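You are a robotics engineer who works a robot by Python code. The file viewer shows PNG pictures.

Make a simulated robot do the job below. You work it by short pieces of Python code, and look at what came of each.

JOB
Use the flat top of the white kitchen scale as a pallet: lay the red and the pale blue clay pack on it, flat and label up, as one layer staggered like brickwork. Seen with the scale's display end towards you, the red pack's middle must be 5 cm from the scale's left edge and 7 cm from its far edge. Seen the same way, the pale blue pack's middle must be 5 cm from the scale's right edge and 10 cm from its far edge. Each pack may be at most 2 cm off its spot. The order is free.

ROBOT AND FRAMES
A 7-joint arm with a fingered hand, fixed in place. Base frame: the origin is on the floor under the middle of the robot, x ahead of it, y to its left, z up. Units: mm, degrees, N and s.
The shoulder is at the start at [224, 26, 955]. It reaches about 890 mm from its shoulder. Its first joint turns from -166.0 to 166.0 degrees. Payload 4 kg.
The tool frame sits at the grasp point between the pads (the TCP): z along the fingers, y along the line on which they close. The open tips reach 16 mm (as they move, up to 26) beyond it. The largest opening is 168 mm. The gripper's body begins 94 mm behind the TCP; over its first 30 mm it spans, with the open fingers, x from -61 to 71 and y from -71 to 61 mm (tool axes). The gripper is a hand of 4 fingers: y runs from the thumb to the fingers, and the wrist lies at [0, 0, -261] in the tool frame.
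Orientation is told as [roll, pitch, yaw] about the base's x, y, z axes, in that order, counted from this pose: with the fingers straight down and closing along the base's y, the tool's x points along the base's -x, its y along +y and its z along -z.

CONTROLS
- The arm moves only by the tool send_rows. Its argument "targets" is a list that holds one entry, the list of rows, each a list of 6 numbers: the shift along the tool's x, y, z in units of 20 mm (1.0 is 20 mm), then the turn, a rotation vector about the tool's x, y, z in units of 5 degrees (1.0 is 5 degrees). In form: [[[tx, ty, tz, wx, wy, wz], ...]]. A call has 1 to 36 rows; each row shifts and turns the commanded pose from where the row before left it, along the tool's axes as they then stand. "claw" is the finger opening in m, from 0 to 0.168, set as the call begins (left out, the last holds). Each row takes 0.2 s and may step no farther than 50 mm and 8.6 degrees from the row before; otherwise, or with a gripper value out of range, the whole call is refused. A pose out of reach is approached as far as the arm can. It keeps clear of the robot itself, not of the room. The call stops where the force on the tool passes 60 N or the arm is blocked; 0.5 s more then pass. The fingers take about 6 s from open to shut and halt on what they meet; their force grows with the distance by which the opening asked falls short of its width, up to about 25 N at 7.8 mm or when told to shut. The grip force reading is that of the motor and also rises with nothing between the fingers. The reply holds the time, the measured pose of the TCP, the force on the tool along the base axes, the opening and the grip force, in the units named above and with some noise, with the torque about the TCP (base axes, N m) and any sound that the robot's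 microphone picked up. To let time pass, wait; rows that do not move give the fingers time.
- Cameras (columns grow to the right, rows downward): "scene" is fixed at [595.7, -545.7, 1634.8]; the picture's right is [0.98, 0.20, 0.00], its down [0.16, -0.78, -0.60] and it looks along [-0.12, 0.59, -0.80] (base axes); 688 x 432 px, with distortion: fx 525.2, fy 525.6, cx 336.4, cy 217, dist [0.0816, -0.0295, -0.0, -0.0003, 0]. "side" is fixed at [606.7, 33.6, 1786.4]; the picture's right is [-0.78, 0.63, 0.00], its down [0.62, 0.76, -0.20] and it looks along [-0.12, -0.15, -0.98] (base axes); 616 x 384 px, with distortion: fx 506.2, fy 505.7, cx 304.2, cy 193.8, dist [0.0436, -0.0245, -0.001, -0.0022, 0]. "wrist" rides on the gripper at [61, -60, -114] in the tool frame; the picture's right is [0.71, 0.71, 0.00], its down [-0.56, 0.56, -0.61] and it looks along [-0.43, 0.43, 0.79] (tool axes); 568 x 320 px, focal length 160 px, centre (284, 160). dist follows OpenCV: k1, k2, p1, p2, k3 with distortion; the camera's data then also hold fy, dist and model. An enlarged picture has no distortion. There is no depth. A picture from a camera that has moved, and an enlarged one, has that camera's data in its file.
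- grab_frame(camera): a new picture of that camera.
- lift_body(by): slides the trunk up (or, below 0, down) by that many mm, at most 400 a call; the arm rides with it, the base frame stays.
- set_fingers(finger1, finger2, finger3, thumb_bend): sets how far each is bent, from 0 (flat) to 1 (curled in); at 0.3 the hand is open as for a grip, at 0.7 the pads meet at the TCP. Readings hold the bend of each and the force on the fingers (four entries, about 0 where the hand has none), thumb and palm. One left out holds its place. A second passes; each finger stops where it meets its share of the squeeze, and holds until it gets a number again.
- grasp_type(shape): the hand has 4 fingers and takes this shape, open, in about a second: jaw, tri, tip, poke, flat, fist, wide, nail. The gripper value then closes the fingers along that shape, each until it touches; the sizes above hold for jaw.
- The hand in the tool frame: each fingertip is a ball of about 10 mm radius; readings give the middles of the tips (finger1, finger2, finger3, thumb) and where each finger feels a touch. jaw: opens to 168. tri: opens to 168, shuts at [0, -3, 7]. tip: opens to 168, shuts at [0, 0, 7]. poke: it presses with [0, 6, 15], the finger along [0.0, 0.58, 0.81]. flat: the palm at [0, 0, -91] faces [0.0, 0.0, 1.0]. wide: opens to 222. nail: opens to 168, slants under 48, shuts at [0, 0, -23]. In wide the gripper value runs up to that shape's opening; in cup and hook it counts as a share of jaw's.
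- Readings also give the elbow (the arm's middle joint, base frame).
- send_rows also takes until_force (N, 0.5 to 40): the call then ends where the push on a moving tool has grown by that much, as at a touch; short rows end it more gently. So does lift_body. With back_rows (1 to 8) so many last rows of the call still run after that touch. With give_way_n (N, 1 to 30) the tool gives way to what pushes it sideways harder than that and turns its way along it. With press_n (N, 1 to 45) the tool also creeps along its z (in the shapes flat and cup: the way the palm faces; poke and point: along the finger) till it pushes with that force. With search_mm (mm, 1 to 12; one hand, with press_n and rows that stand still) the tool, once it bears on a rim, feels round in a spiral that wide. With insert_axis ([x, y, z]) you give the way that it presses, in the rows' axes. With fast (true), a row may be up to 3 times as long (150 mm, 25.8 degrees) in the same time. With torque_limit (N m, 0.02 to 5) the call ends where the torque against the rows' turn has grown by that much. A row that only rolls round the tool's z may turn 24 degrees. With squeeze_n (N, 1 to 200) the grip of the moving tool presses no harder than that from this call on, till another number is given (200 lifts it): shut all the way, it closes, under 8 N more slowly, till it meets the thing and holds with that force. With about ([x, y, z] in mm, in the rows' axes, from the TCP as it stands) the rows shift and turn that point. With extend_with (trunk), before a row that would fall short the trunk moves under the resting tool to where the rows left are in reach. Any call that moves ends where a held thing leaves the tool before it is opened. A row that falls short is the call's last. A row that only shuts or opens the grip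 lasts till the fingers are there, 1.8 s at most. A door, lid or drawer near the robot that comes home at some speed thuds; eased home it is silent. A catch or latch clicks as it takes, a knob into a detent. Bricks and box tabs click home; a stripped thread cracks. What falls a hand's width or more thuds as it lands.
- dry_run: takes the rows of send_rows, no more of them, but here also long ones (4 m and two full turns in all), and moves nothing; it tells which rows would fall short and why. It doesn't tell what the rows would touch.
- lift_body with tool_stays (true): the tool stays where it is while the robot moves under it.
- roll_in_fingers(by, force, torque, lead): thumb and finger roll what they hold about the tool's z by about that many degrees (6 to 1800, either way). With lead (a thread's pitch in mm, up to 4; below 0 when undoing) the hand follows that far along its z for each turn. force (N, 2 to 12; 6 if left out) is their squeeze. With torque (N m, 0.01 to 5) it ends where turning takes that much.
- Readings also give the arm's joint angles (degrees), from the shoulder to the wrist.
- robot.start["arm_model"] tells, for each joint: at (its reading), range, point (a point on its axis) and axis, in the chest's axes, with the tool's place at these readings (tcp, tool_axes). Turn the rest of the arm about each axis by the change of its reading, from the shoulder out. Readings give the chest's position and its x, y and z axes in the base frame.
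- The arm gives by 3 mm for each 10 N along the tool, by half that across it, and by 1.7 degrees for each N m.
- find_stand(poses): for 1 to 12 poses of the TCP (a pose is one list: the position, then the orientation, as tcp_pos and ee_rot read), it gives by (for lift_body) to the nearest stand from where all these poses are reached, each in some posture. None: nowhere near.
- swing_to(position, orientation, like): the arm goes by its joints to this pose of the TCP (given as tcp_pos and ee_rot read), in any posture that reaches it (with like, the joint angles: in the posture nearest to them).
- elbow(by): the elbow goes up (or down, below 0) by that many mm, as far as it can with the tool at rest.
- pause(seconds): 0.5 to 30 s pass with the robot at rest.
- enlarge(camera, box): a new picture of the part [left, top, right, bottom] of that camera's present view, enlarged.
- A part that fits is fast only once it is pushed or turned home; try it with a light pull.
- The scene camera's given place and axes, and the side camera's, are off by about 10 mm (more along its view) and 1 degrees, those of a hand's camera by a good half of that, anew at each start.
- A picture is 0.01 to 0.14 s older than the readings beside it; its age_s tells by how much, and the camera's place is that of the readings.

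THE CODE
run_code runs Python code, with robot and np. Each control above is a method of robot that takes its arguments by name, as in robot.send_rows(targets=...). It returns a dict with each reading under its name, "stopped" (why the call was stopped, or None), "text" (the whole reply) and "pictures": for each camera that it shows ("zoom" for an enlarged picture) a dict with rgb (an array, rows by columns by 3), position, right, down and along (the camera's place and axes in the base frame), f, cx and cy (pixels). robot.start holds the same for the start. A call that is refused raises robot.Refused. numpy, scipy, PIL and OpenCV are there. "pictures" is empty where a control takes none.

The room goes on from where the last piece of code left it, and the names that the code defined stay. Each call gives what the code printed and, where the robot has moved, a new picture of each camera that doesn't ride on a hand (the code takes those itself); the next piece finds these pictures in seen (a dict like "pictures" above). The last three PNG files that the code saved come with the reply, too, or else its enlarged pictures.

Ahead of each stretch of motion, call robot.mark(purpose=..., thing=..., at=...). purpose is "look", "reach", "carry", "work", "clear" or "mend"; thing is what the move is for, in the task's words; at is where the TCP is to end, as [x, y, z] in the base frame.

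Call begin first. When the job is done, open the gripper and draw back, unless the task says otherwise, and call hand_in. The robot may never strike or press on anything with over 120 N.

Request:
begin()

```text
The code runs in /workdir/runs/start0.
t: 0.0
tcp_pos: [377.8, 105.1, 1138.1]
ee_rot: [0.0, 0.0, 0.0]
force: [0.2, 0.6, 0.0]
wrist_torque: [0.02, -0.03, 0.03]
finger_gap: 168.1
finger_force: 0.0
shape: jaw
bend: [0.3, 0.3, 0.3, 0.3]
finger forces: [0.0, 0.1, 0.0, 0.0, 0.0, 0.0]
fingertips: [[92.9, -0.9, 6.5], [-0.3, 92.3, 7.6], [-93.1, 0.3, 6.6], [-0.4, -93.0, 7.1]]
joint angles: [-9.0, -18.1, -28.0, 101.2, 0.0, 106.8, -62.9]
elbow: [141.0, -15.7, 1283.8]
trunk travel left (down, up): [-519.0, 71.0]
chest position: [1.0, -0.6, 1033.8]
chest axes: [[1.0, 0.0, 0.0], [0.0, 1.0, -0.0001], [0.0, 0.0001, 1.0]]
at 0 s; pictures: scene, side
```

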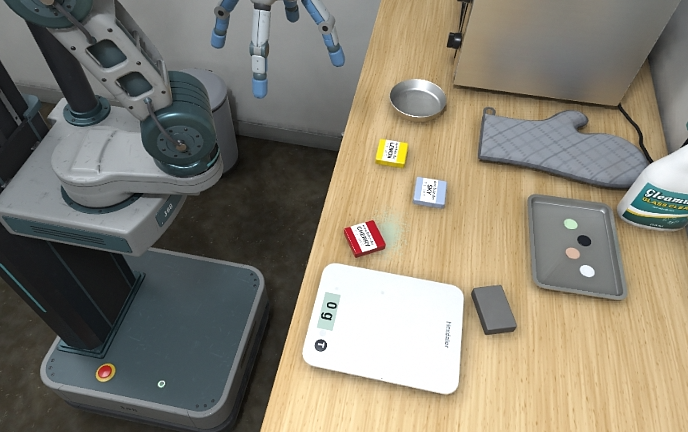

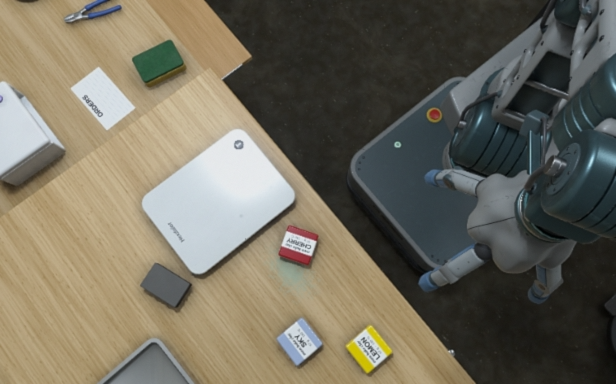

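```python
import numpy as np, cv2
from PIL import Image
print(robot.start.keys())
for k,v in robot.start['pictures'].items():
    print(k,{a:b for a,b in v.items() if a!='rgb'})
print(robot.start['arm_model'])
z1=robot.enlarge(camera='scene',box=[290,200,490,400])
z2=robot.enlarge(camera='side',box=[130,110,340,290])
w=robot.grab_frame(camera='wrist')
for n,z in (('z1',z1),('z2',z2),('w',w)):
    for k,v in z['pictures'].items():
        print(k,v['rgb'].shape,{a:b for a,b in v.items() if a!='rgb'})
        Image.fromarray(v['rgb']).save(n+'.png')
```

```text
dict_keys(['stopped', 'text', 't', 'tcp_pos', 'ee_rot', 'force', 'wrist_torque', 'finger_gap', 'finger_force', 'shape', 'bend', 'finger forces', 'fingertips', 'joint angles', 'elbow', 'trunk travel left (down, up)', 'chest position', 'chest axes', 'pictures', 'arm_model'])
scene {'position': array([ 595.7, -545.7, 1634.8]), 'right': array([0.9797, 0.2004, 0.    ]), 'down': array([ 0.1601, -0.7829, -0.6012]), 'along': array([-0.1204,  0.589 , -0.7991]), 'f': 525.2, 'cx': 336.4, 'cy': 217.0, 'fy': 525.6, 'dist': array([ 0.0816, -0.0295, -0.    , -0.0003,  0.    ]), 'model': 'radial', 'age_s': 0.03}
wrist {'position': array([ 317.2,   45.4, 1254.9]), 'right': array([-7.067e-01,  7.075e-01,  2.000e-04]), 'down': array([0.5581, 0.5573, 0.6146]), 'along': array([ 0.4347,  0.4346, -0.7888]), 'f': 159.6, 'cx': 284.0, 'cy': 160.0, 'age_s': 0.025}
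side {'position': array([ 606.7,   33.6, 1786.4]), 'right': array([-0.7753,  0.6316,  0.    ]), 'down': array([ 0.6192,  0.76  , -0.1975]), 'along': array([-0.1247, -0.1531, -0.9803]), 'f': 506.2, 'cx': 304.2, 'cy': 193.8, 'fy': 505.7, 'dist': array([ 0.0436, -0.0245, -0.001 , -0.0022,  0.    ]), 'model': 'radial', 'age_s': 0.034}
{'at': [-9.04, -18.1, -28.05, 101.22, 0.0, 106.83, -62.85], 'range': [[-164.0, 164.0], [-135.0, 135.0], [-84.0, 118.0], [2.0, 147.0], [-84.0, 84.0], [-115.0, 115.0], [-172.0, 172.0]], 'point': [[60.0, -0.1, -159.7], [223.9, 26.0, -79.7], [223.9, 26.0, 0.1], [142.4, -15.8, 248.4], [313.3, 71.8, 344.1], [377.1, 104.5, 365.8], [377.1, 104.5, 295.8]], 'axis': [[0.0, 0.0001, -1.0], [0.0, 0.0001, -1.0], [-0.4563, 0.8898, 0.0001], [-0.4563, 0.8898, 0.0001], [0.2577, 0.1322, -0.9571], [-0.4563, 0.8898, 0.0001], [0.0, 0.0001, -1.0]], 'slides': [False, False, False, False, False, False, False], 'tcp': [377.1, 104.5, 105.0], 'tool_axes': [[-1.0, 0.0, 0.0], [0.0, 1.0, 0.0001], [0.0, 0.0001, -1.0]]}
zoom (433, 688, 3) {'position': array([ 595.7, -545.7, 1634.8]), 'right': array([0.9797, 0.2004, 0.    ]), 'down': array([ 0.1601, -0.7829, -0.6012]), 'along': array([-0.1204,  0.589 , -0.7991]), 'f': 1148.5, 'cx': 227.6, 'cy': 37.0, 'age_s': 0.03}
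zoom (385, 616, 3) {'position': array([ 606.7,   33.6, 1786.4]), 'right': array([-0.7753,  0.6316,  0.    ]), 'down': array([ 0.6192,  0.76  , -0.1975]), 'along': array([-0.1247, -0.1531, -0.9803]), 'f': 1083.1, 'cx': 454.7, 'cy': 179.0, 'age_s': 0.034}
wrist (320, 568, 3) {'position': array([ 317.2,   45.4, 1254.9]), 'right': array([-7.067e-01,  7.075e-01,  2.000e-04]), 'down': array([0.5581, 0.5573, 0.6146]), 'along': array([ 0.4347,  0.4346, -0.7888]), 'f': 159.6, 'cx': 284.0, 'cy': 160.0, 'age_s': 0.025}
at 0 s; pictures: z1.png, z2.png, w.png
```

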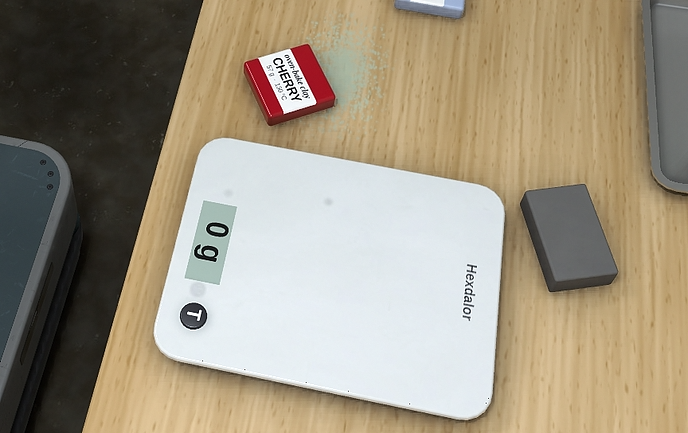

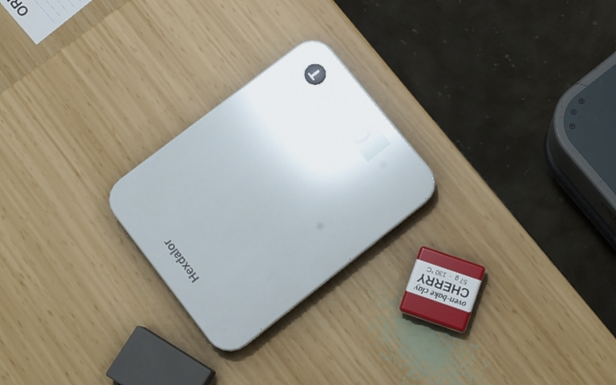

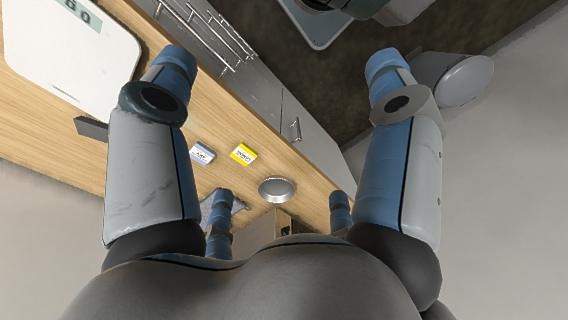

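```python
def zoom(cam,box,name=None):
    p=robot.enlarge(camera=cam,box=box)['pictures']['zoom']
    if name: Image.fromarray(p['rgb']).save(name+'.png')
    return p
Z={}
Z['sc_scale']=z1['pictures']['zoom']; Z['si_scale']=z2['pictures']['zoom']; Z['w0']=w['pictures']['wrist']
Z['sc_red']=zoom('scene',[310,205,420,273])
Z['si_red']=zoom('side',[250,215,350,277])
Z['sc_blue']=zoom('scene',[375,158,485,226])
Z['si_blue']=zoom('side',[250,311,350,373])
def stack(a,b,name,s=1):
    A=a['rgb'];B=b['rgb']
    W=max(A.shape[1],B.shape[1])
    im=np.zeros((A.shape[0]+B.shape[0],W,3),np.uint8); im[:A.shape[0],:A.shape[1]]=A; im[A.shape[0]:,:B.shape[1]]=B
    Image.fromarray(im).save(name+'.png')
for k in ['sc_red','si_red','sc_blue']:
    Image.fromarray(Z[k]['rgb']).save(k+'.png')
for k in Z: print(k,Z[k]['f'],Z[k]['cx'],Z[k]['cy'],Z[k]['rgb'].shape)
```

```text
sc_scale 1148.5 227.6 37.0 (433, 688, 3)
si_scale 1083.1 454.7 179.0 (385, 616, 3)
w0 159.6 284.0 160.0 (320, 568, 3)
sc_red 3290.4 165.3 78.8 (433, 688, 3)
si_red 3119.6 333.4 -129.3 (385, 616, 3)
sc_blue 3309.6 -242.8 373.5 (433, 688, 3)
si_blue 3127.2 333.2 -720.9 (385, 616, 3)
at 0 s; pictures: sc_red.png, si_red.png, sc_blue.png
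```

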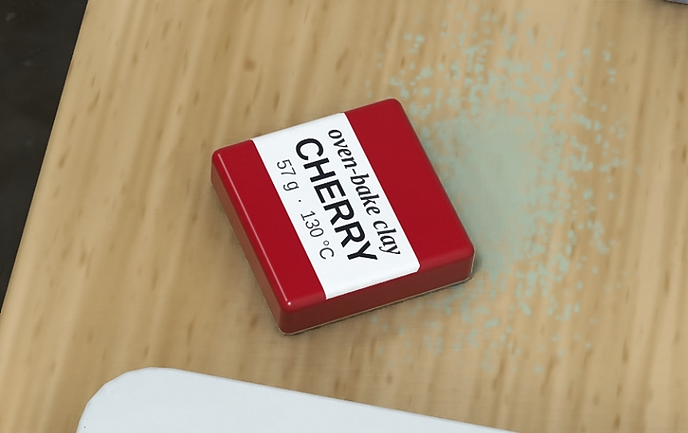

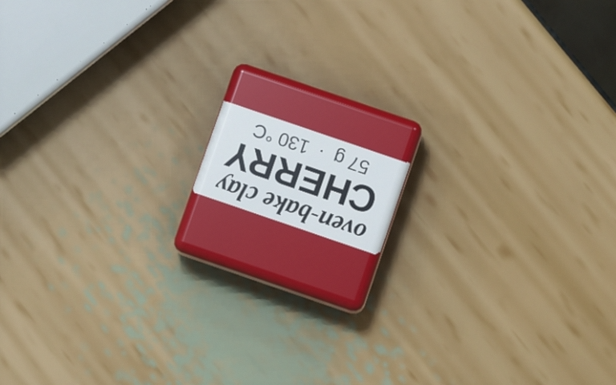

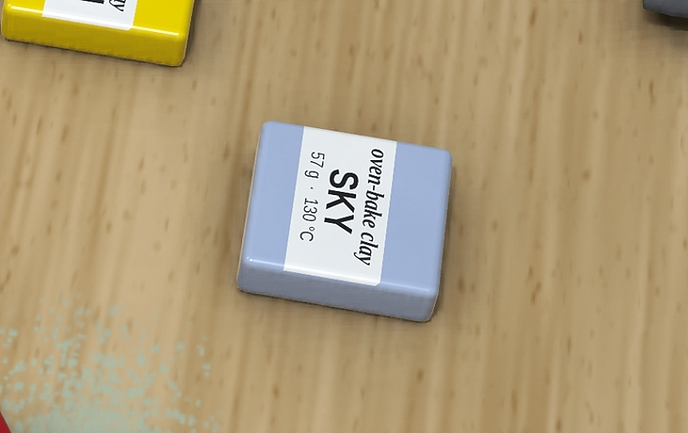

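```python
Image.fromarray(Z['si_blue']['rgb']).save('si_blue.png')
Z['w_blue']=zoom('wrist',[175,125,275,181],'w_blue')
Z['w_scale']=zoom('wrist',[0,0,230,130],'w_scale')
```

```text
at 0 s; pictures: si_blue.png, w_blue.png, w_scale.png
```

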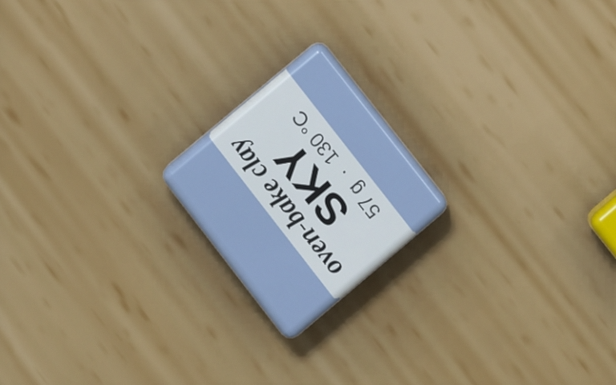

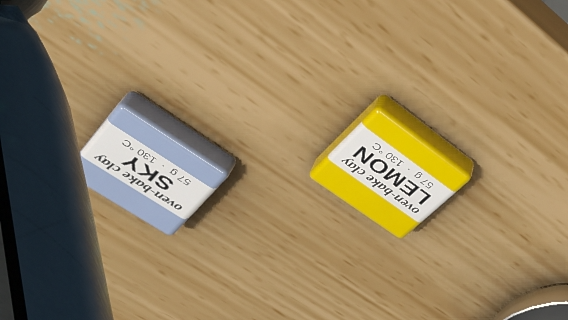

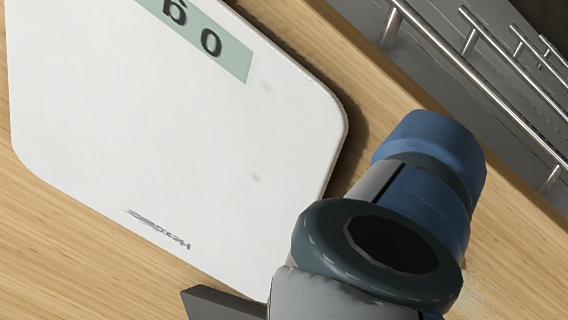

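```python
def ray(p,uv):
    u,v=uv
    if 'dist' in p:
        K=np.array([[p['f'],0,p['cx']],[0,p['fy'],p['cy']],[0,0,1]])
        x,y=cv2.undistortPoints(np.array([[[u,v]]],float),K,np.array(p['dist']))[0,0]
    else:
        x=(u-p['cx'])/p['f']; y=(v-p['cy'])/p['f']
    d=x*np.array(p['right'])+y*np.array(p['down'])+np.array(p['along'])
    return np.array(p['position'],float),d/np.linalg.norm(d)
def tri(obs):
    A=np.zeros((3,3));b=np.zeros(3)
    R=[ray(p,uv) for p,uv in obs]
    for o,d in R:
        M=np.eye(3)-np.outer(d,d);A+=M;b+=M@o
    X=np.linalg.solve(A,b)
    return X,[np.linalg.norm(np.cross(X-o,d)) for o,d in R]
def onz(p,uv,z):
    o,d=ray(p,uv); return o+d*(z-o[2])/d[2]
def proj(p,X):
    q=np.array(X,float)-p['position']
    x=q@p['right']/(q@p['along']); y=q@p['down']/(q@p['along'])
    if 'dist' in p:
        k1,k2,p1,p2,k3=p['dist']; r2=x*x+y*y; s=1+k1*r2+k2*r2*r2
        x,y=x*s+2*p1*x*y+p2*(r2+2*x*x), y*s+p1*(r2+2*y*y)+2*p2*x*y
        return np.array([p['cx']+p['f']*x,p['cy']+p['fy']*y])
    return np.array([p['cx']+p['f']*x,p['cy']+p['f']*y])
np.set_printoptions(precision=1,suppress=True)
OBS={
'r1':[('sc_red',(253,140)),('si_red',(410,163))],
'r2':[('sc_red',(344,113)),('si_red',(378,253))],
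'r3':[('sc_red',(419,266)),('si_red',(195,192))],
'r4':[('sc_red',(325,294)),('si_red',(225,102))],
'b1':[('sc_blue',(304,127)),('si_blue',(415,233)),('w_blue',(204,192))],
'b2':[('sc_blue',(396,142)),('si_blue',(337,297)),('w_blue',(184,220))],
'b3':[('sc_blue',(379,282)),('si_blue',(210,134))],
'b4':[('sc_blue',(285,267)),('si_blue',(287,70)),('w_blue',(107,121))],
'T':[('sc_scale',(193.5,316)),('si_scale',(315,74))],
'spot':[('sc_scale',(328,201.5)),('si_scale',(320,226)),('w_scale',(256,178))],
'spot2':[('sc_scale',(228.5,192.5)),('si_scale',(384,164)),('w_scale',(266,87))],
}
for k,o in OBS.items():
    X,e=tri([(Z[n],uv) for n,uv in o]); print(k,X,np.array(e))
Z['sc_hand']=zoom('scene',[195,0,365,107],'sc_hand')
Z['si_hand']=zoom('side',[380,160,616,308],'si_hand')
tips=np.array(robot.start['fingertips'])*[-1,1,-1]+robot.start['tcp_pos']
for t in tips: print(t,proj(Z['sc_hand'],t),proj(Z['si_hand'],t),proj(Z['w0'],t))
```

```text
r1 [522.5 -25.2 907. ] [8.7 8.7]
r2 [545.4 -11.3 907.2] [8.9 8.9]
r3 [573.9 -57.  907.5] [9.4 9.4]
r4 [551.3 -71.5 908.5] [9.6 9.6]
b1 [634.1 101.  919.9] [10.4 14.9 11. ]
b2 [660.3 102.5 916.7] [10.1 13.9 10.1]
b3 [660.8  59.  905.6] [9.9 9.9]
b4 [633.3  49.4 916.8] [ 9.4 13.6  9.4]
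T [ 520.7 -246.5  915. ] [9.2 9.2]
spot [ 594.3 -146.7  920.2] [ 8.1 12.8  6.9]
spot2 [ 523.5 -153.8  921.1] [ 7.2 11.5  6. ]
[ 284.9  104.2 1131.6] [117.5 208.1] [384.5  56. ] [378.5  70.4]
[ 378.1  197.4 1130.5] [412.8 100.6] [379.3 317. ] [338.  195.4]
[ 470.9  105.4 1131.5] [593.7 267.5] [113.7 290.8] [228.5 196.4]
[ 378.2   12.1 1131. ] [285.  398.2] [127.   32.5] [187.   71.8]
at 0 s; pictures: sc_hand.png, si_hand.png
```

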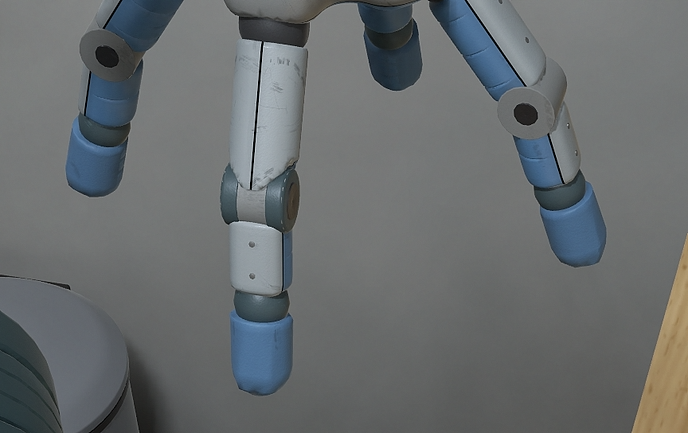

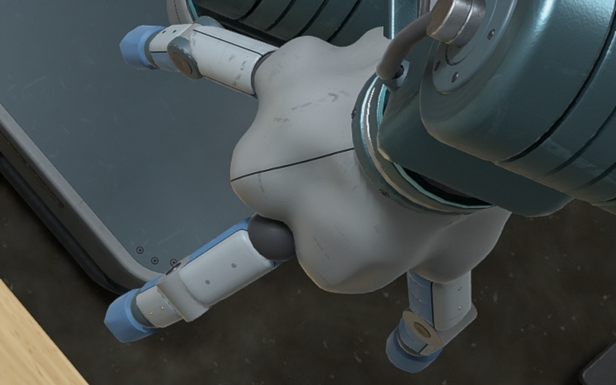

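```python
from scipy.optimize import least_squares
from scipy.spatial.transform import Rotation as Rot
R0=np.diag([-1.,1,-1])
def Rof(rpy): return Rot.from_euler('xyz',rpy,degrees=True).as_matrix()@R0
POSE={k:(np.array(robot.start['tcp_pos']),Rof(robot.start['ee_rot'])) for k in Z if k.startswith('w')}
def corr(name,x,p=None):
    p=dict(Z[name] if p is None else p)
    i={'sc':0,'si':1}.get(name[:2],2)
    dt=x[6*i:6*i+3]; dr=np.radians(x[6*i+3:6*i+6])
    C=np.array([p['right'],p['down'],p['along']]).T
    p['position']=np.array(p['position'])+C@dt
    C=C@Rot.from_rotvec(dr).as_matrix()
    p['right'],p['down'],p['along']=C.T
    return p
KNOWN=[('sc_hand',(94,171),tips[0],2),('sc_hand',(395,66),tips[1],2),('sc_hand',(577,240),tips[2],2),('sc_hand',(262,367),tips[3],2),
('si_hand',(408,352),tips[1],2.5),('si_hand',(127,320),tips[2],2.5),('si_hand',(140,47),tips[3],2.5)]
LEVEL=[['r1','r2','r3','r4','b1','b2','b3','b4'],['T','spot','spot2']]
def BA():
    keys=list(OBS)
    X0=np.array([tri([(Z[n],uv) for n,uv in OBS[k]])[0] for k in keys])
    def res(x):
        P=dict(zip(keys,x[18:].reshape(-1,3)))
        cams={n:corr(n,x) for n in set([n for k in keys for n,_ in OBS[k]]+[k[0] for k in KNOWN])}
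        r=list(x[:18]/np.array([7,7,12,.7,.7,.7]*2+[4,4,5,.4,.4,.4]))
        for k in keys:
            for n,uv in OBS[k]:
                c=cams[n]; d=(P[k]-c['position'])@c['along']
                r+=list((proj(c,P[k])-uv)*d/c['f']/(1.2 if n[0]=='w' else .7))
        for n,uv,X,s in KNOWN:
            c=cams[n]; d=(X-c['position'])@c['along']
            r+=list((proj(c,X)-uv)*d/c['f']/s)
        for L in LEVEL:
            zz=np.array([P[k][2] for k in L]); r+=list((zz-zz.mean())/.5)
        return np.array(r)
    s=least_squares(res,np.r_[np.zeros(18),X0.ravel()])
    cov=np.linalg.inv(s.jac.T@s.jac); sd=np.sqrt(np.diag(cov))
    print('cost',s.cost,len(s.fun)); print(np.round(s.x[:18].reshape(3,6),2).tolist())
    P=dict(zip(keys,s.x[18:].reshape(-1,3)))
    for k,e in zip(keys,sd[18:].reshape(-1,3)): print(k,P[k],e)
    return s.x[:18],P
cx_,P=BA()
```

```text
cost 12.917076142850123 97
[[-0.45, 4.22, 3.68, -0.38, 0.59, -0.27], [1.81, -5.27, 25.95, 0.47, -0.24, 0.32], [1.66, -0.61, 3.74, 0.32, 0.28, -0.43]]
r1 [524.6 -38.  911.2] [2.  2.2 3.7]
r2 [547.  -24.4 911.3] [2.  2.2 3.7]
r3 [574.7 -69.  911.2] [2.2 2.3 3.8]
r4 [552.5 -82.9 911.3] [2.2 2.3 3.7]
b1 [634.1  95.4 911.5] [2.4 2.4 3.8]
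b2 [659.9  95.7 911.2] [2.6 2.5 3.8]
b3 [659.7  42.9 911.3] [2.6 2.4 3.8]
b4 [633.6  43.2 911.2] [2.4 2.4 3.8]
T [ 521.5 -253.7  914.5] [2.6 3.2 4.1]
spot [ 595.6 -151.9  914.4] [2.5 2.7 4. ]
spot2 [ 525.4 -159.2  914.5] [2.2 2.6 4. ]
at 0 s; pictures: none, as the robot has not moved
```

```python
def ortho(p,z,xr,yr,s=2.0,grid=20):
    # image: up = +x, left = +y
    H=int((xr[1]-xr[0])*s);W=int((yr[1]-yr[0])*s)
    vv,uu=np.mgrid[0:H,0:W]
    X=np.stack([xr[1]-vv/s,yr[1]-uu/s,np.full((H,W),z)],-1)-p['position']
    a=X@p['along']; mx=p['cx']+p['f']*(X@p['right'])/a; my=p['cy']+p['f']*(X@p['down'])/a
    im=cv2.remap(p['rgb'],mx.astype('f'),my.astype('f'),cv2.INTER_CUBIC)
    if grid:
        for x in range(int(np.ceil(xr[0]/grid))*grid,int(xr[1]),grid):
            v=int((xr[1]-x)*s); cv2.line(im,(0,v),(8,v),(255,0,0),1); cv2.putText(im,str(x),(10,v+4),0,.35,(255,0,0),1)
        for y in range(int(np.ceil(yr[0]/grid))*grid,int(yr[1]),grid):
            u=int((yr[1]-y)*s); cv2.line(im,(u,0),(u,8),(255,0,0),1); cv2.putText(im,str(y),(u-14,20),0,.3,(255,0,0),1)
    return im
a=ortho(corr('sc_scale',cx_),914.5,(470,760),(-310,0)); b=ortho(corr('si_scale',cx_),914.5,(470,760),(-310,0))
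Image.fromarray(a).save('a.png');Image.fromarray(b).save('b.png')
for n,pts in {'si_red':[(236,62),(425,122),(362,312),(172,249)],'si_blue':[(319,38),(451,206),(291,342),(160,173)],
 'sc_red':[(209,151),(397,95),(476,251),(283,309)],'sc_blue':[(262,120),(452,150),(439,292),(239,260)]}.items():
    Q=np.array([onz(corr(n,cx_),uv,910) for uv in pts]); e=np.roll(Q,-1,0)-Q
    print(n,Q.mean(0),np.linalg.norm(e,axis=1),np.degrees(np.arctan2(e[:,1],e[:,0])))
c=corr('sc_blue',cx_)
for z in (911,900,898,896,894): print(z,proj(c,[646.6,41.5,z]))
```

```text
si_red [551.8 -52.4 910. ] [54.6 54.6 54.4 54.1] [ 122.8   32.   -57.7 -147.8]
si_blue [649.2  69.5 910. ] [55.  53.9 54.6 54.1] [  89.5   -0.3  -90.2 -179.9]
sc_red [551.2 -51.8 910. ] [54.6 53.9 54.3 53.4] [  31.8  -58.4 -148.8  122. ]
sc_blue [648.9  70.4 910. ] [54.5 52.5 55.5 52.7] [  -0.   -89.6 -179.8   89.3]
911 [330.7 279.6]
900 [324.8 303.9]
898 [323.7 308.3]
896 [322.6 312.6]
894 [321.6 317. ]
at 0 s; pictures: a.png, b.png
```

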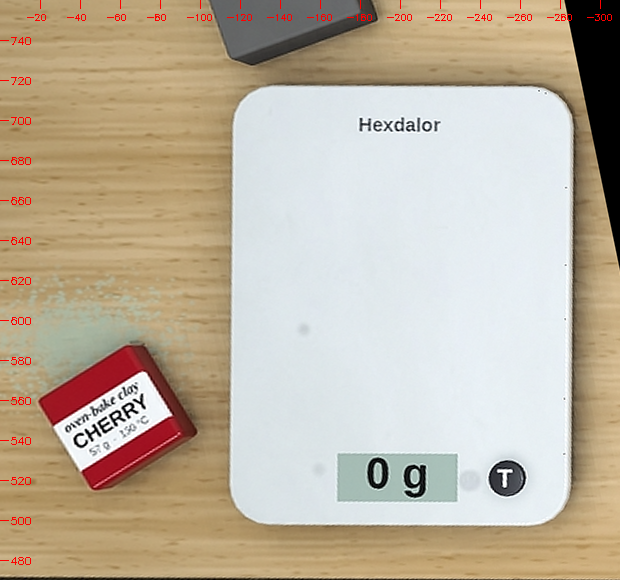

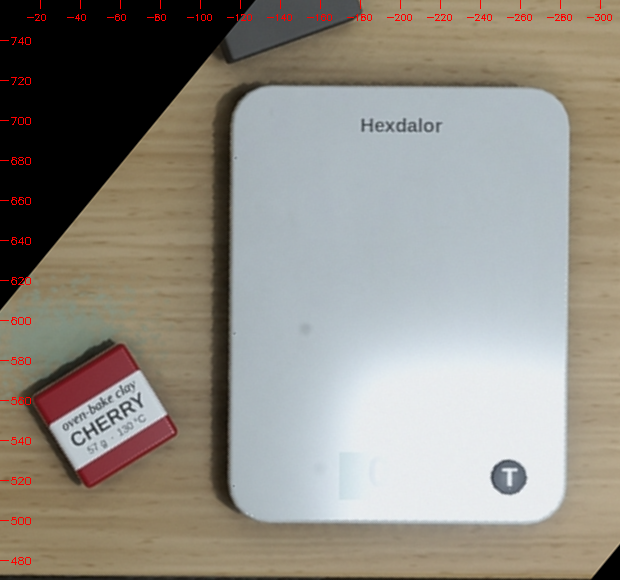

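```python
Z['sc_full']=robot.start['pictures']['scene']; Z['si_full']=robot.start['pictures']['side']
c=corr('sc_full',cx_)
for n,uv,z in [('lemon',(392,152),911),('dish',(418,98),915),('mitt',(479,158),900),('mitt2',(485,115),900),('block',(493,306),915),('tray',(530,197),905),('tray2',(538,287),905),('oven',(455,88),900)]:
    print(n,onz(c,uv,z))
last=robot.start
def pose(r=None):
    r=r or last
    return np.array(r['tcp_pos'],float),Rof(r['ee_rot'])
def rows_from(poses,p0,R0_):
    rows=[];p,R=p0,R0_
    for q,S in poses:
        rows.append([float(v) for v in np.r_[R.T@(q-p)/20,np.degrees(Rot.from_matrix(R.T@S).as_rotvec())/5]])
        p,R=q,S
    return rows
def bez(ctrl,n=400):
    from math import comb
    ctrl=np.array(ctrl,float);m=len(ctrl)-1;t=np.linspace(0,1,n)[:,None]
    return sum(comb(m,i)*t**i*(1-t)**(m-i)*ctrl[i] for i in range(m+1))
def path(ctrl,yaw,n,rot=(0,1),start=None):
    p0,Ra=start or pose()
    C=bez([p0]+list(ctrl)); L=np.r_[0,np.cumsum(np.linalg.norm(np.diff(C,axis=0),axis=1))]
    rv=Rot.from_matrix(Ra.T@Rof([0,0,yaw])).as_rotvec()
    out=[]
    for i in range(1,n+1):
        t=i/n; s=t*t*(3-2*t)
        q=np.array([np.interp(s*L[-1],L,C[:,j]) for j in range(3)])
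        u=np.clip((t-rot[0])/(rot[1]-rot[0]),0,1); u=u*u*(3-2*u)
        out.append((q,Ra@Rot.from_rotvec(rv*u).as_matrix()))
    rows=rows_from(out,p0,Ra); A=np.array(rows)
    print('len',round(L[-1]),'max step',np.linalg.norm(A[:,:3],axis=1).max()*20,np.linalg.norm(A[:,3:],axis=1).max()*5)
    return rows
rows=path([[530,-33,1100],[551.5,-52,1040],[551.5,-52,975]],-58,16)
print(robot.dry_run(targets=[rows])['text'])
print(robot.find_stand(poses=[[551.5,-52,920,0,0,-58],[647.5,-165.5,940,0,0,-90],[649,70,920,0,0,-90],[617.5,-234.5,940,0,0,-90],[647.5,-165.5,1020,0,0,-90]])['text'])
```

```text
lemon [569.7 147.1 911. ]
dish [600.7 302.4 915. ]
mitt [731.4 175.7 900. ]
mitt2 [737.9 296.4 900. ]
block [ 760.8 -140.1  915. ]
tray [821.4  94.5 905. ]
tray2 [830.2 -86.6 905. ]
oven [673.3 366.9 900. ]
len 313 max step 29.151623992431634 5.4091796875
every row is in reach
fingertips at the last pose, as now bent (base frame): [[501.0, 27.0, 969.0], [630.0, -3.0, 969.0], [600.0, -131.0, 970.0], [472.0, -102.0, 970.0]]
by: 0.0
at 0 s; pictures: scene, side
```

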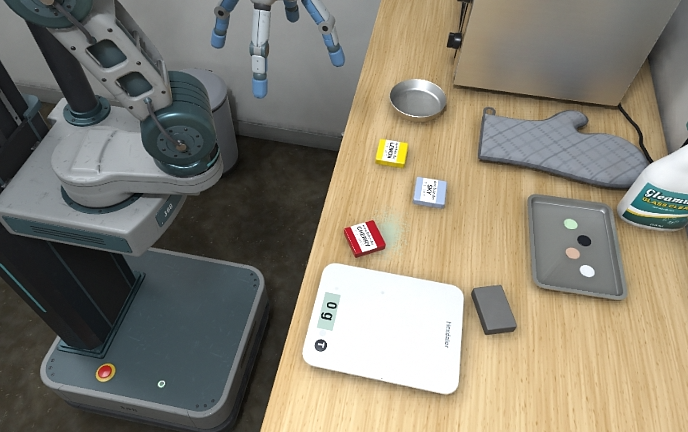

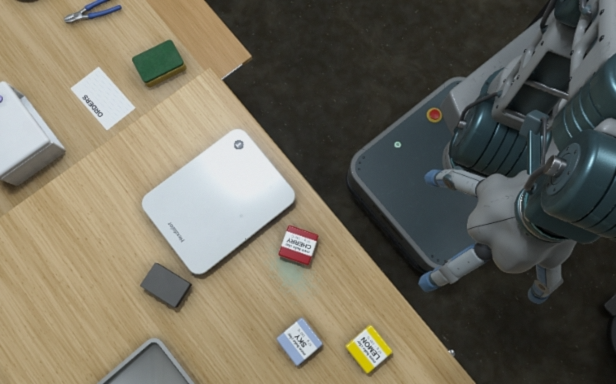

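```python
def show(r):
    global last
    last=r
    for k in ['stopped','t','tcp_pos','ee_rot','force','finger_gap','finger_force','finger forces','fingertips','joint angles']: print(k,r.get(k))
robot.mark(purpose='reach',thing='red clay pack',at=[551.5,-52,923])
last=robot.grasp_type(shape='tip'); print(last['fingertips'])
rows=path([[530,-33,1100],[551.5,-52,1040],[551.5,-52,970]],-58,16)
show(robot.send_rows(targets=[rows],claw=0.078))
H1=last
Z['w1']=robot.grab_frame(camera='wrist')['pictures']['wrist']; Image.fromarray(Z['w1']['rgb']).save('w1.png')
```

```text
[[120.1, -0.3, -9.0], [-0.3, 92.3, 7.6], [-119.7, -0.4, -9.0], [-0.4, -93.0, 7.1]]
len 317 max step 29.559632259069026 5.4091796875
stopped None
t 4.7
tcp_pos [551.8, -51.0, 972.9]
ee_rot [0.1, 0.3, -58.0]
force [0.5, -0.2, 0.5]
finger_gap 77.5
finger_force 0.2
finger forces [0.0, 0.0, 0.0, 0.0, 0.0, 0.1]
fingertips [[124.8, 0.2, -13.8], [0.9, 48.1, 7.3], [-125.1, -0.7, -12.7], [0.8, -48.9, 7.1]]
joint angles [6.0, 0.4, 2.2, 107.4, -0.6, 70.5, -37.9]
at 5 s; pictures: scene, side, w1.png
```

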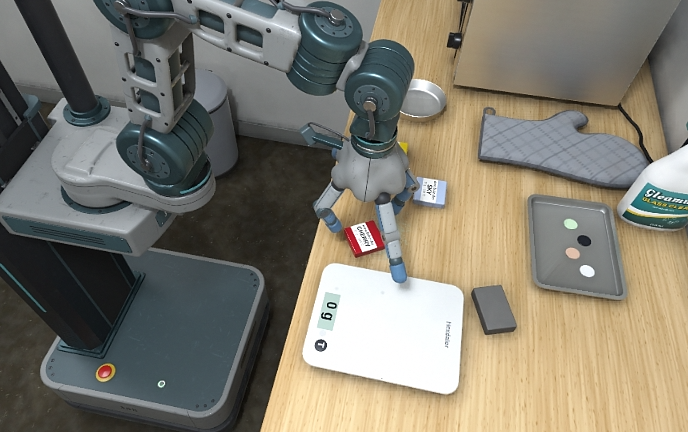

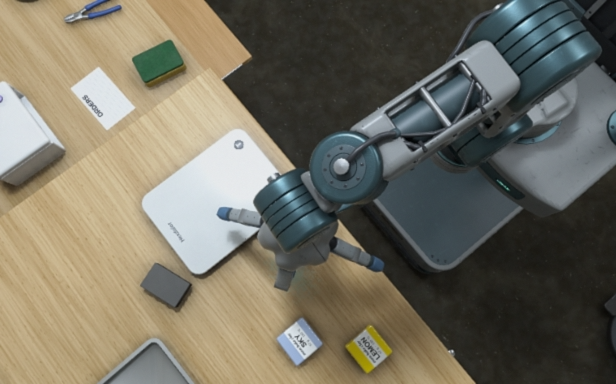

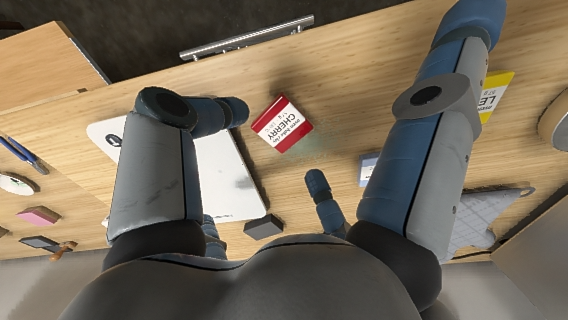

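```python
Z['w1_red']=zoom('wrist',[220,88,345,158],'w1_red')
Z['sc_h1']=zoom('scene',[295,195,445,290],'sc_h1')
Z['si_h1']=zoom('side',[205,180,395,298],'si_h1')
r=robot.grab_frame(camera='wrist'); print(r['text'])
p,R=pose(H1)
for t in H1['fingertips']:
    X=p+R@t; print(X,proj(corr('sc_h1',cx_),X),proj(corr('si_h1',cx_),X),proj(corr('w1',cx_),X),proj(Z['w1'],X))
for k in ['r1','r2','r3','r4']: print(k,proj(corr('w1_red',cx_),P[k]),proj(Z['w1_red'],P[k]))
print(Z['w1']['position'],Z['w1_red']['position'])
```

```text
taken
[485.9  54.9 987.4] [ 203.9 -195.6] [554.8 281.5] [471.2  28.8] [467.3  30.3]
[592.1 -24.7 965.7] [456.5  56. ] [272.4 297.2] [315.6 180.9] [317.4 178.7]
[ 617.5 -157.5  984.9] [486.9 363.8] [ 55.2 112.8] [203.7 226.7] [208.4 224.3]
[509.9 -76.2 965.7] [197.1 133.6] [336.3 107.9] [238.1 116.9] [242.  116.9]
r1 [312.   65.6] [320.1  63.9]
r2 [382.7 142.4] [389.6 138.7]
r3 [238.9 266.5] [248.7 261.8]
r4 [166.8 207.1] [177.9 204. ]
[ 468.1  -33.  1086.9] [ 468.1  -33.  1086.9]
at 5 s; pictures: w1_red.png, sc_h1.png, si_h1.png
```

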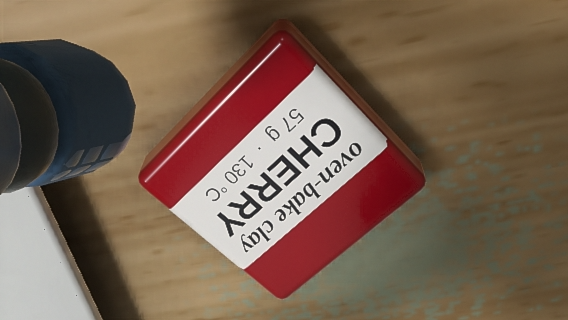

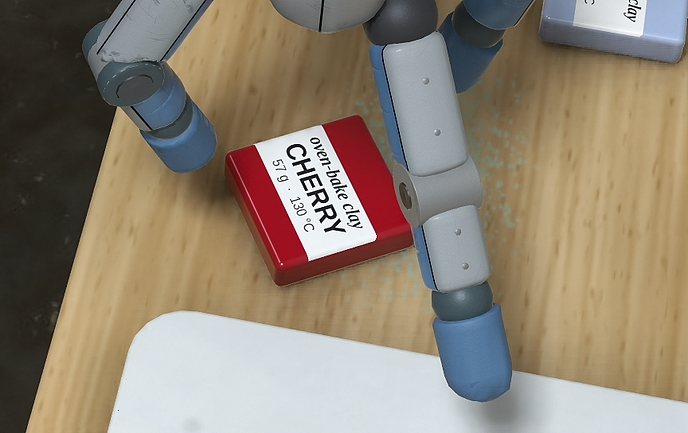

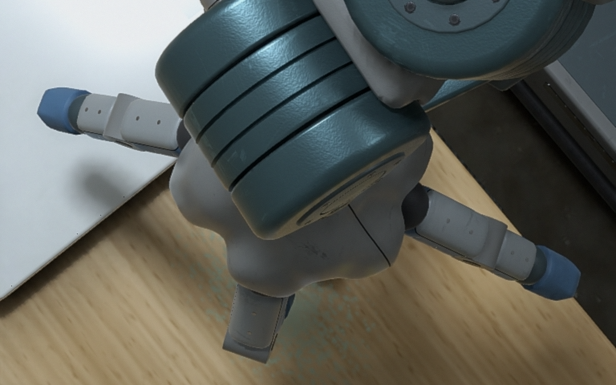

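```python
for k,uv in zip(['r1','r2','r3','r4'],[(315,68),(386,144),(245,269),(170,208)]): OBS[k].append(('w1_red',uv))
p=np.array([551.2,-52.5,970.3]);R=Rof([0,0,-58])
T=[p+R@t for t in ([125,0,-13],[0,48.7,7.2],[-125,0,-13],[0,-48.7,7.2])]
KNOWN+=[('sc_h1',(480,372),T[2],2),('sc_h1',(190,145),T[3],2.5),('si_h1',(57,109),T[2],2),('si_h1',(558,277),T[0],2),('w1',(315,179),T[1],2),('w1',(236,113),T[3],2)]
cx_,P=BA()
Z['w1_scale']=zoom('wrist',[160,135,340,236],'w1_scale')
Z['sc_edge']=zoom('scene',[295,330,405,398],'sc_edge')
c=corr('w1_red',cx_)
zt=P['r1'][2]
Q=np.array([onz(c,uv,zt-1) for uv in [(283,27),(430,182),(283,302),(135,179)]]); e=np.roll(Q,-1,0)-Q
print(Q,Q.mean(0),np.linalg.norm(e,axis=1),np.degrees(np.arctan2(e[:,1],e[:,0])))
# counter edge
Z['si_sc2']=zoom('side',[135,200,245,290],'si_sc2')
```

```text
cost 14.291577720658502 117
[[0.11, 3.14, 3.06, -0.44, 0.64, -0.48], [2.27, -5.4, 25.25, 0.41, -0.36, 0.2], [1.28, 0.75, 4.37, 0.35, 0.2, -0.51]]
r1 [526.1 -38.1 912.3] [0.9 0.9 2. ]
r2 [548.4 -24.5 912.4] [0.9 1.  2. ]
r3 [576.2 -68.8 912.4] [1.  1.  1.9]
r4 [554.  -82.8 912.4] [1.  1.  1.9]
b1 [635.2  95.6 912.7] [1.3 1.3 2. ]
b2 [661.   95.9 912.3] [1.4 1.3 2. ]
b3 [660.9  43.2 912.5] [1.3 1.2 2. ]
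b4 [634.8  43.4 912.3] [1.2 1.2 2. ]
T [ 523.4 -253.7  915.4] [1.2 1.3 2.2]
spot [ 597.3 -151.6  915.4] [1.1 1.1 2.2]
spot2 [ 527.1 -159.1  915.4] [1.  1.  2.2]
[[515.9 -43.7 911.3]
 [561.7 -15.  911.3]
 [590.6 -60.7 911.3]
 [544.3 -89.4 911.3]] [553.1 -52.2 911.3] [54.  54.1 54.5 53.8] [  32.1  -57.7 -148.2  121.8]
at 5 s; pictures: w1_scale.png, sc_edge.png, si_sc2.png
```

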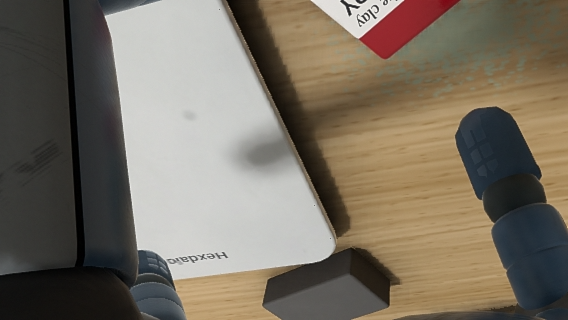

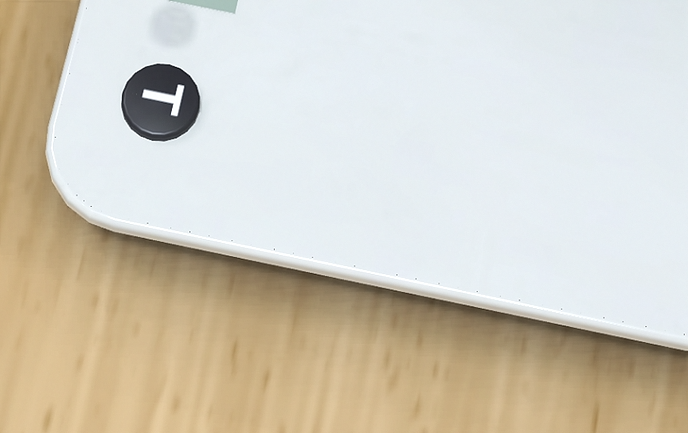

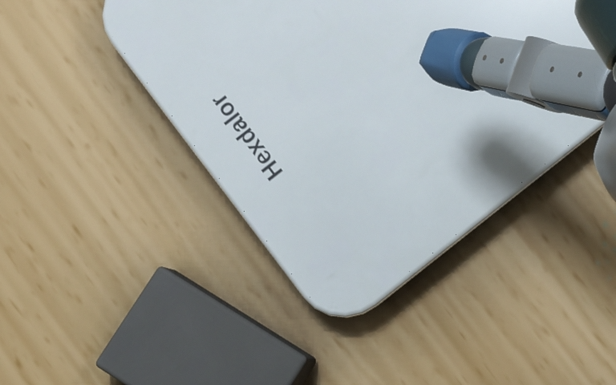

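```python
OBS['spot'].append(('w1_scale',(189,115.5)))
cx_,P=BA()
def box(c,ctr,yaw,top,h,s=54.5):
    im=c['rgb'].copy(); a=np.radians(yaw); ex=np.array([np.cos(a),np.sin(a),0]); ey=np.array([-np.sin(a),np.cos(a),0])
    for z,col in ((top,(0,255,0)),(top-h,(255,255,0))):
        pts=np.array([proj(c,np.array([ctr[0],ctr[1],z])+s/2*(i*ex+j*ey)) for i,j in ((1,1),(1,-1),(-1,-1),(-1,1))])
        cv2.polylines(im,[np.round(pts*16).astype(np.int32)],True,col,1,cv2.LINE_AA,4)
    return im
zt=P['r1'][2]
Image.fromarray(box(corr('sc_red',cx_),(553,-52.2),32,zt,15)).save('a.png')
Image.fromarray(box(corr('sc_blue',cx_),(650.1,69.7),0,zt,15)).save('b.png')
Image.fromarray(box(corr('w1_red',cx_),(553,-52.2),32,zt,15)).save('c.png')
```

```text
cost 14.318511543620502 119
[[0.11, 3.06, 3.17, -0.45, 0.64, -0.48], [2.32, -5.25, 25.23, 0.43, -0.36, 0.2], [1.33, 0.78, 4.43, 0.37, 0.18, -0.52]]
r1 [526.  -38.1 912.4] [0.9 0.9 1.9]
r2 [548.4 -24.6 912.5] [0.9 0.9 1.9]
r3 [576.2 -68.9 912.5] [1.  1.  1.9]
r4 [553.9 -82.9 912.5] [1.  0.9 1.9]
b1 [635.2  95.6 912.7] [1.3 1.2 1.9]
b2 [660.9  95.8 912.4] [1.3 1.3 1.9]
b3 [660.8  43.1 912.6] [1.3 1.2 1.9]
b4 [634.7  43.3 912.4] [1.2 1.1 1.9]
T [ 523.4 -253.7  915.6] [1.2 1.3 2. ]
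spot [ 597.2 -151.7  915.6] [1.1 1.1 2. ]
spot2 [ 527.1 -159.1  915.6] [1. 1. 2.]
at 5 s; pictures: a.png, b.png, c.png
```

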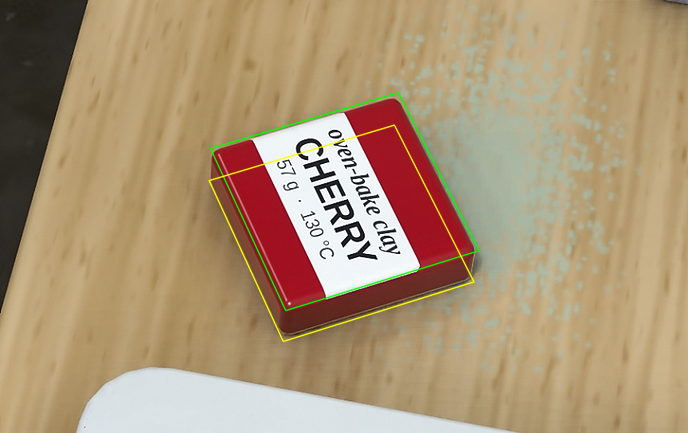

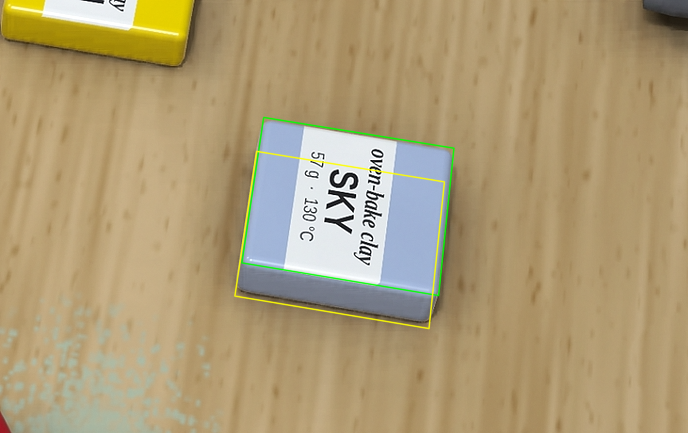

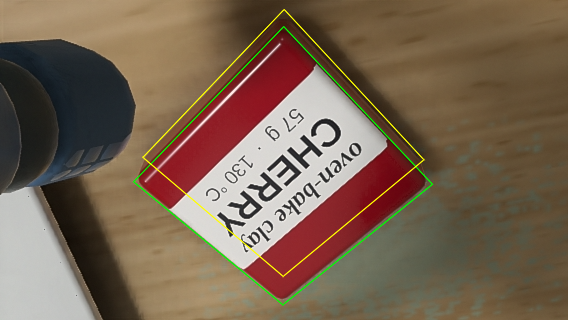

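```python
cmd=(np.array([551.3,-52.3,970.]),Rof([0,0,-58]))
robot.mark(purpose='reach',thing='red clay pack',at=[553,-52.3,916])
rows=path([[553,-52.3,945],[553,-52.3,916]],-58,12,start=cmd)
show(robot.send_rows(targets=[rows],until_force=2.5))
Z['w2']=robot.grab_frame(camera='wrist')['pictures']['wrist']; Image.fromarray(Z['w2']['rgb']).save('w2.png')
print(Z['w2']['position'])
Z['sc_h2']=zoom('scene',[295,215,445,310],'sc_h2')
Z['w2_red']=zoom('wrist',[190,85,380,192],'w2_red')
```

```text
len 54 max step 6.692071203780574 0.0
stopped stopped in row 10: the force on the tool changed by as much as was asked; the commanded pose now lies on the row's line, as far along as the tool got
t 7.3
tcp_pos [551.1, -50.7, 932.5]
ee_rot [0.2, 0.3, -58.0]
force [-0.1, -0.4, 0.3]
finger_gap 78.8
finger_force 0.0
finger forces [0.0, 0.3, 0.1, 0.1, 0.0, 0.0]
fingertips [[124.8, 0.2, -13.8], [-0.7, 49.5, 6.4], [-125.1, -0.7, -12.7], [0.8, -48.9, 7.1]]
joint angles [6.0, 0.3, 4.8, 112.6, -0.6, 62.7, -37.9]
[ 468.2  -31.8 1046.3]
at 7 s; pictures: scene, side, w2.png, sc_h2.png, w2_red.png
```

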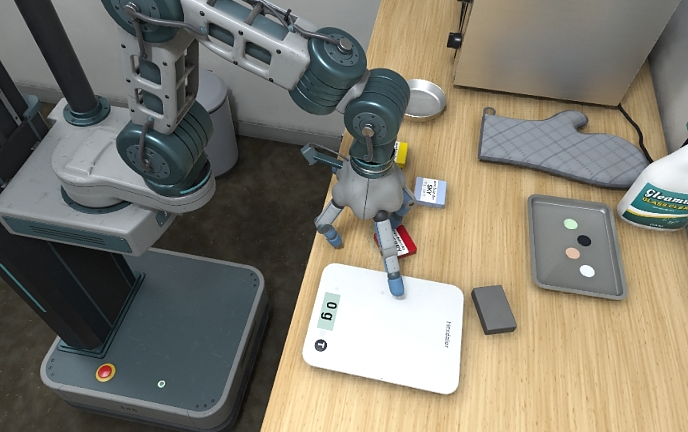

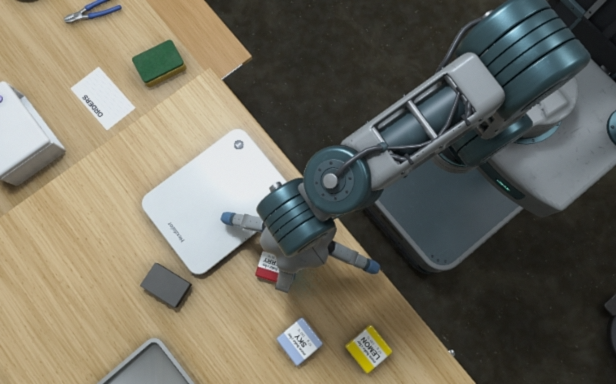

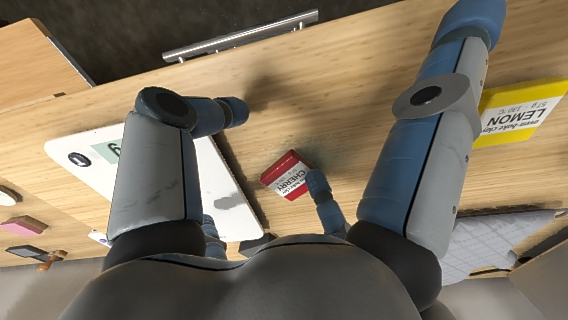

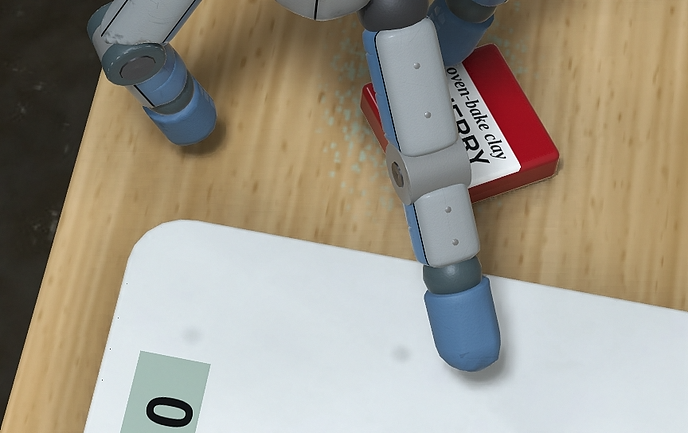

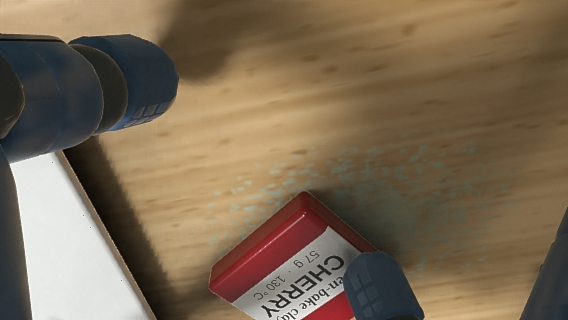

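```python
print(last['text'])
Z['sc_red2']=zoom('scene',[345,208,455,276],'sc_red2')
Z['si_red2']=zoom('side',[220,235,320,297],'si_red2')
Z['w2_red']=zoom('wrist',[235,140,360,210],'w2_red')
for k in ('w0','w1','w2','w2_red'): print({a:np.round(b,4).tolist() for a,b in Z[k].items() if a!='rgb'})
```

```text
t: 7.3
tcp_pos: [551.1, -50.7, 932.5]
ee_rot: [0.2, 0.3, -58.0]
force: [-0.1, -0.4, 0.3]
wrist_torque: [0.06, -0.01, 0.0]
finger_gap: 78.8
finger_force: 0.0
shape: tip
bend: [0.03, 0.51, 0.03, 0.51]
finger forces: [0.0, 0.3, 0.1, 0.1, 0.0, 0.0]
fingertips: [[124.8, 0.2, -13.8], [-0.7, 49.5, 6.4], [-125.1, -0.7, -12.7], [0.8, -48.9, 7.1]]
touch: [-, [-3.5, 51.7, 16.3], -, -]
joint angles: [6.0, 0.3, 4.8, 112.6, -0.6, 62.7, -37.9]
elbow: [281.7, -22.5, 1291.1]
joints allow a turn about the tool's z of: [220.0, -140.0]
trunk travel left (down, up): [-519.0, 71.0]
chest position: [1.0, -0.7, 1033.7]
chest axes: [[1.0, 0.0, 0.0], [0.0, 1.0, 0.0], [0.0, 0.0, 1.0]]
stopped in row 10: the force on the tool changed by as much as was asked; the commanded pose now lies on the row's line, as far along as the tool got
{'position': [317.2, 45.4, 1254.9], 'right': [-0.7067, 0.7075, 0.0002], 'down': [0.5581, 0.5573, 0.6146], 'along': [0.4347, 0.4346, -0.7888], 'f': 159.6, 'cx': 284.0, 'cy': 160.0, 'age_s': 0.025}
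{'position': [468.1, -33.0, 1086.9], 'right': [0.2243, 0.9745, 0.0048], 'down': [0.7701, -0.1802, 0.612], 'along': [0.5973, -0.1335, -0.7909], 'f': 159.6, 'cx': 284.0, 'cy': 160.0, 'age_s': 0.023}
{'position': [468.2, -31.8, 1046.3], 'right': [0.2235, 0.9747, 0.0055], 'down': [0.7695, -0.1799, 0.6128], 'along': [0.5983, -0.1327, -0.7902], 'f': 159.6, 'cx': 284.0, 'cy': 160.0, 'age_s': 0.046}
{'position': [468.2, -31.8, 1046.3], 'right': [0.2235, 0.9747, 0.0055], 'down': [0.7695, -0.1799, 0.6128], 'along': [0.5983, -0.1327, -0.7902], 'f': 725.4, 'cx': 222.7, 'cy': 91.8, 'age_s': 0.046}
at 7 s; pictures: sc_red2.png, si_red2.png, w2_red.png
```

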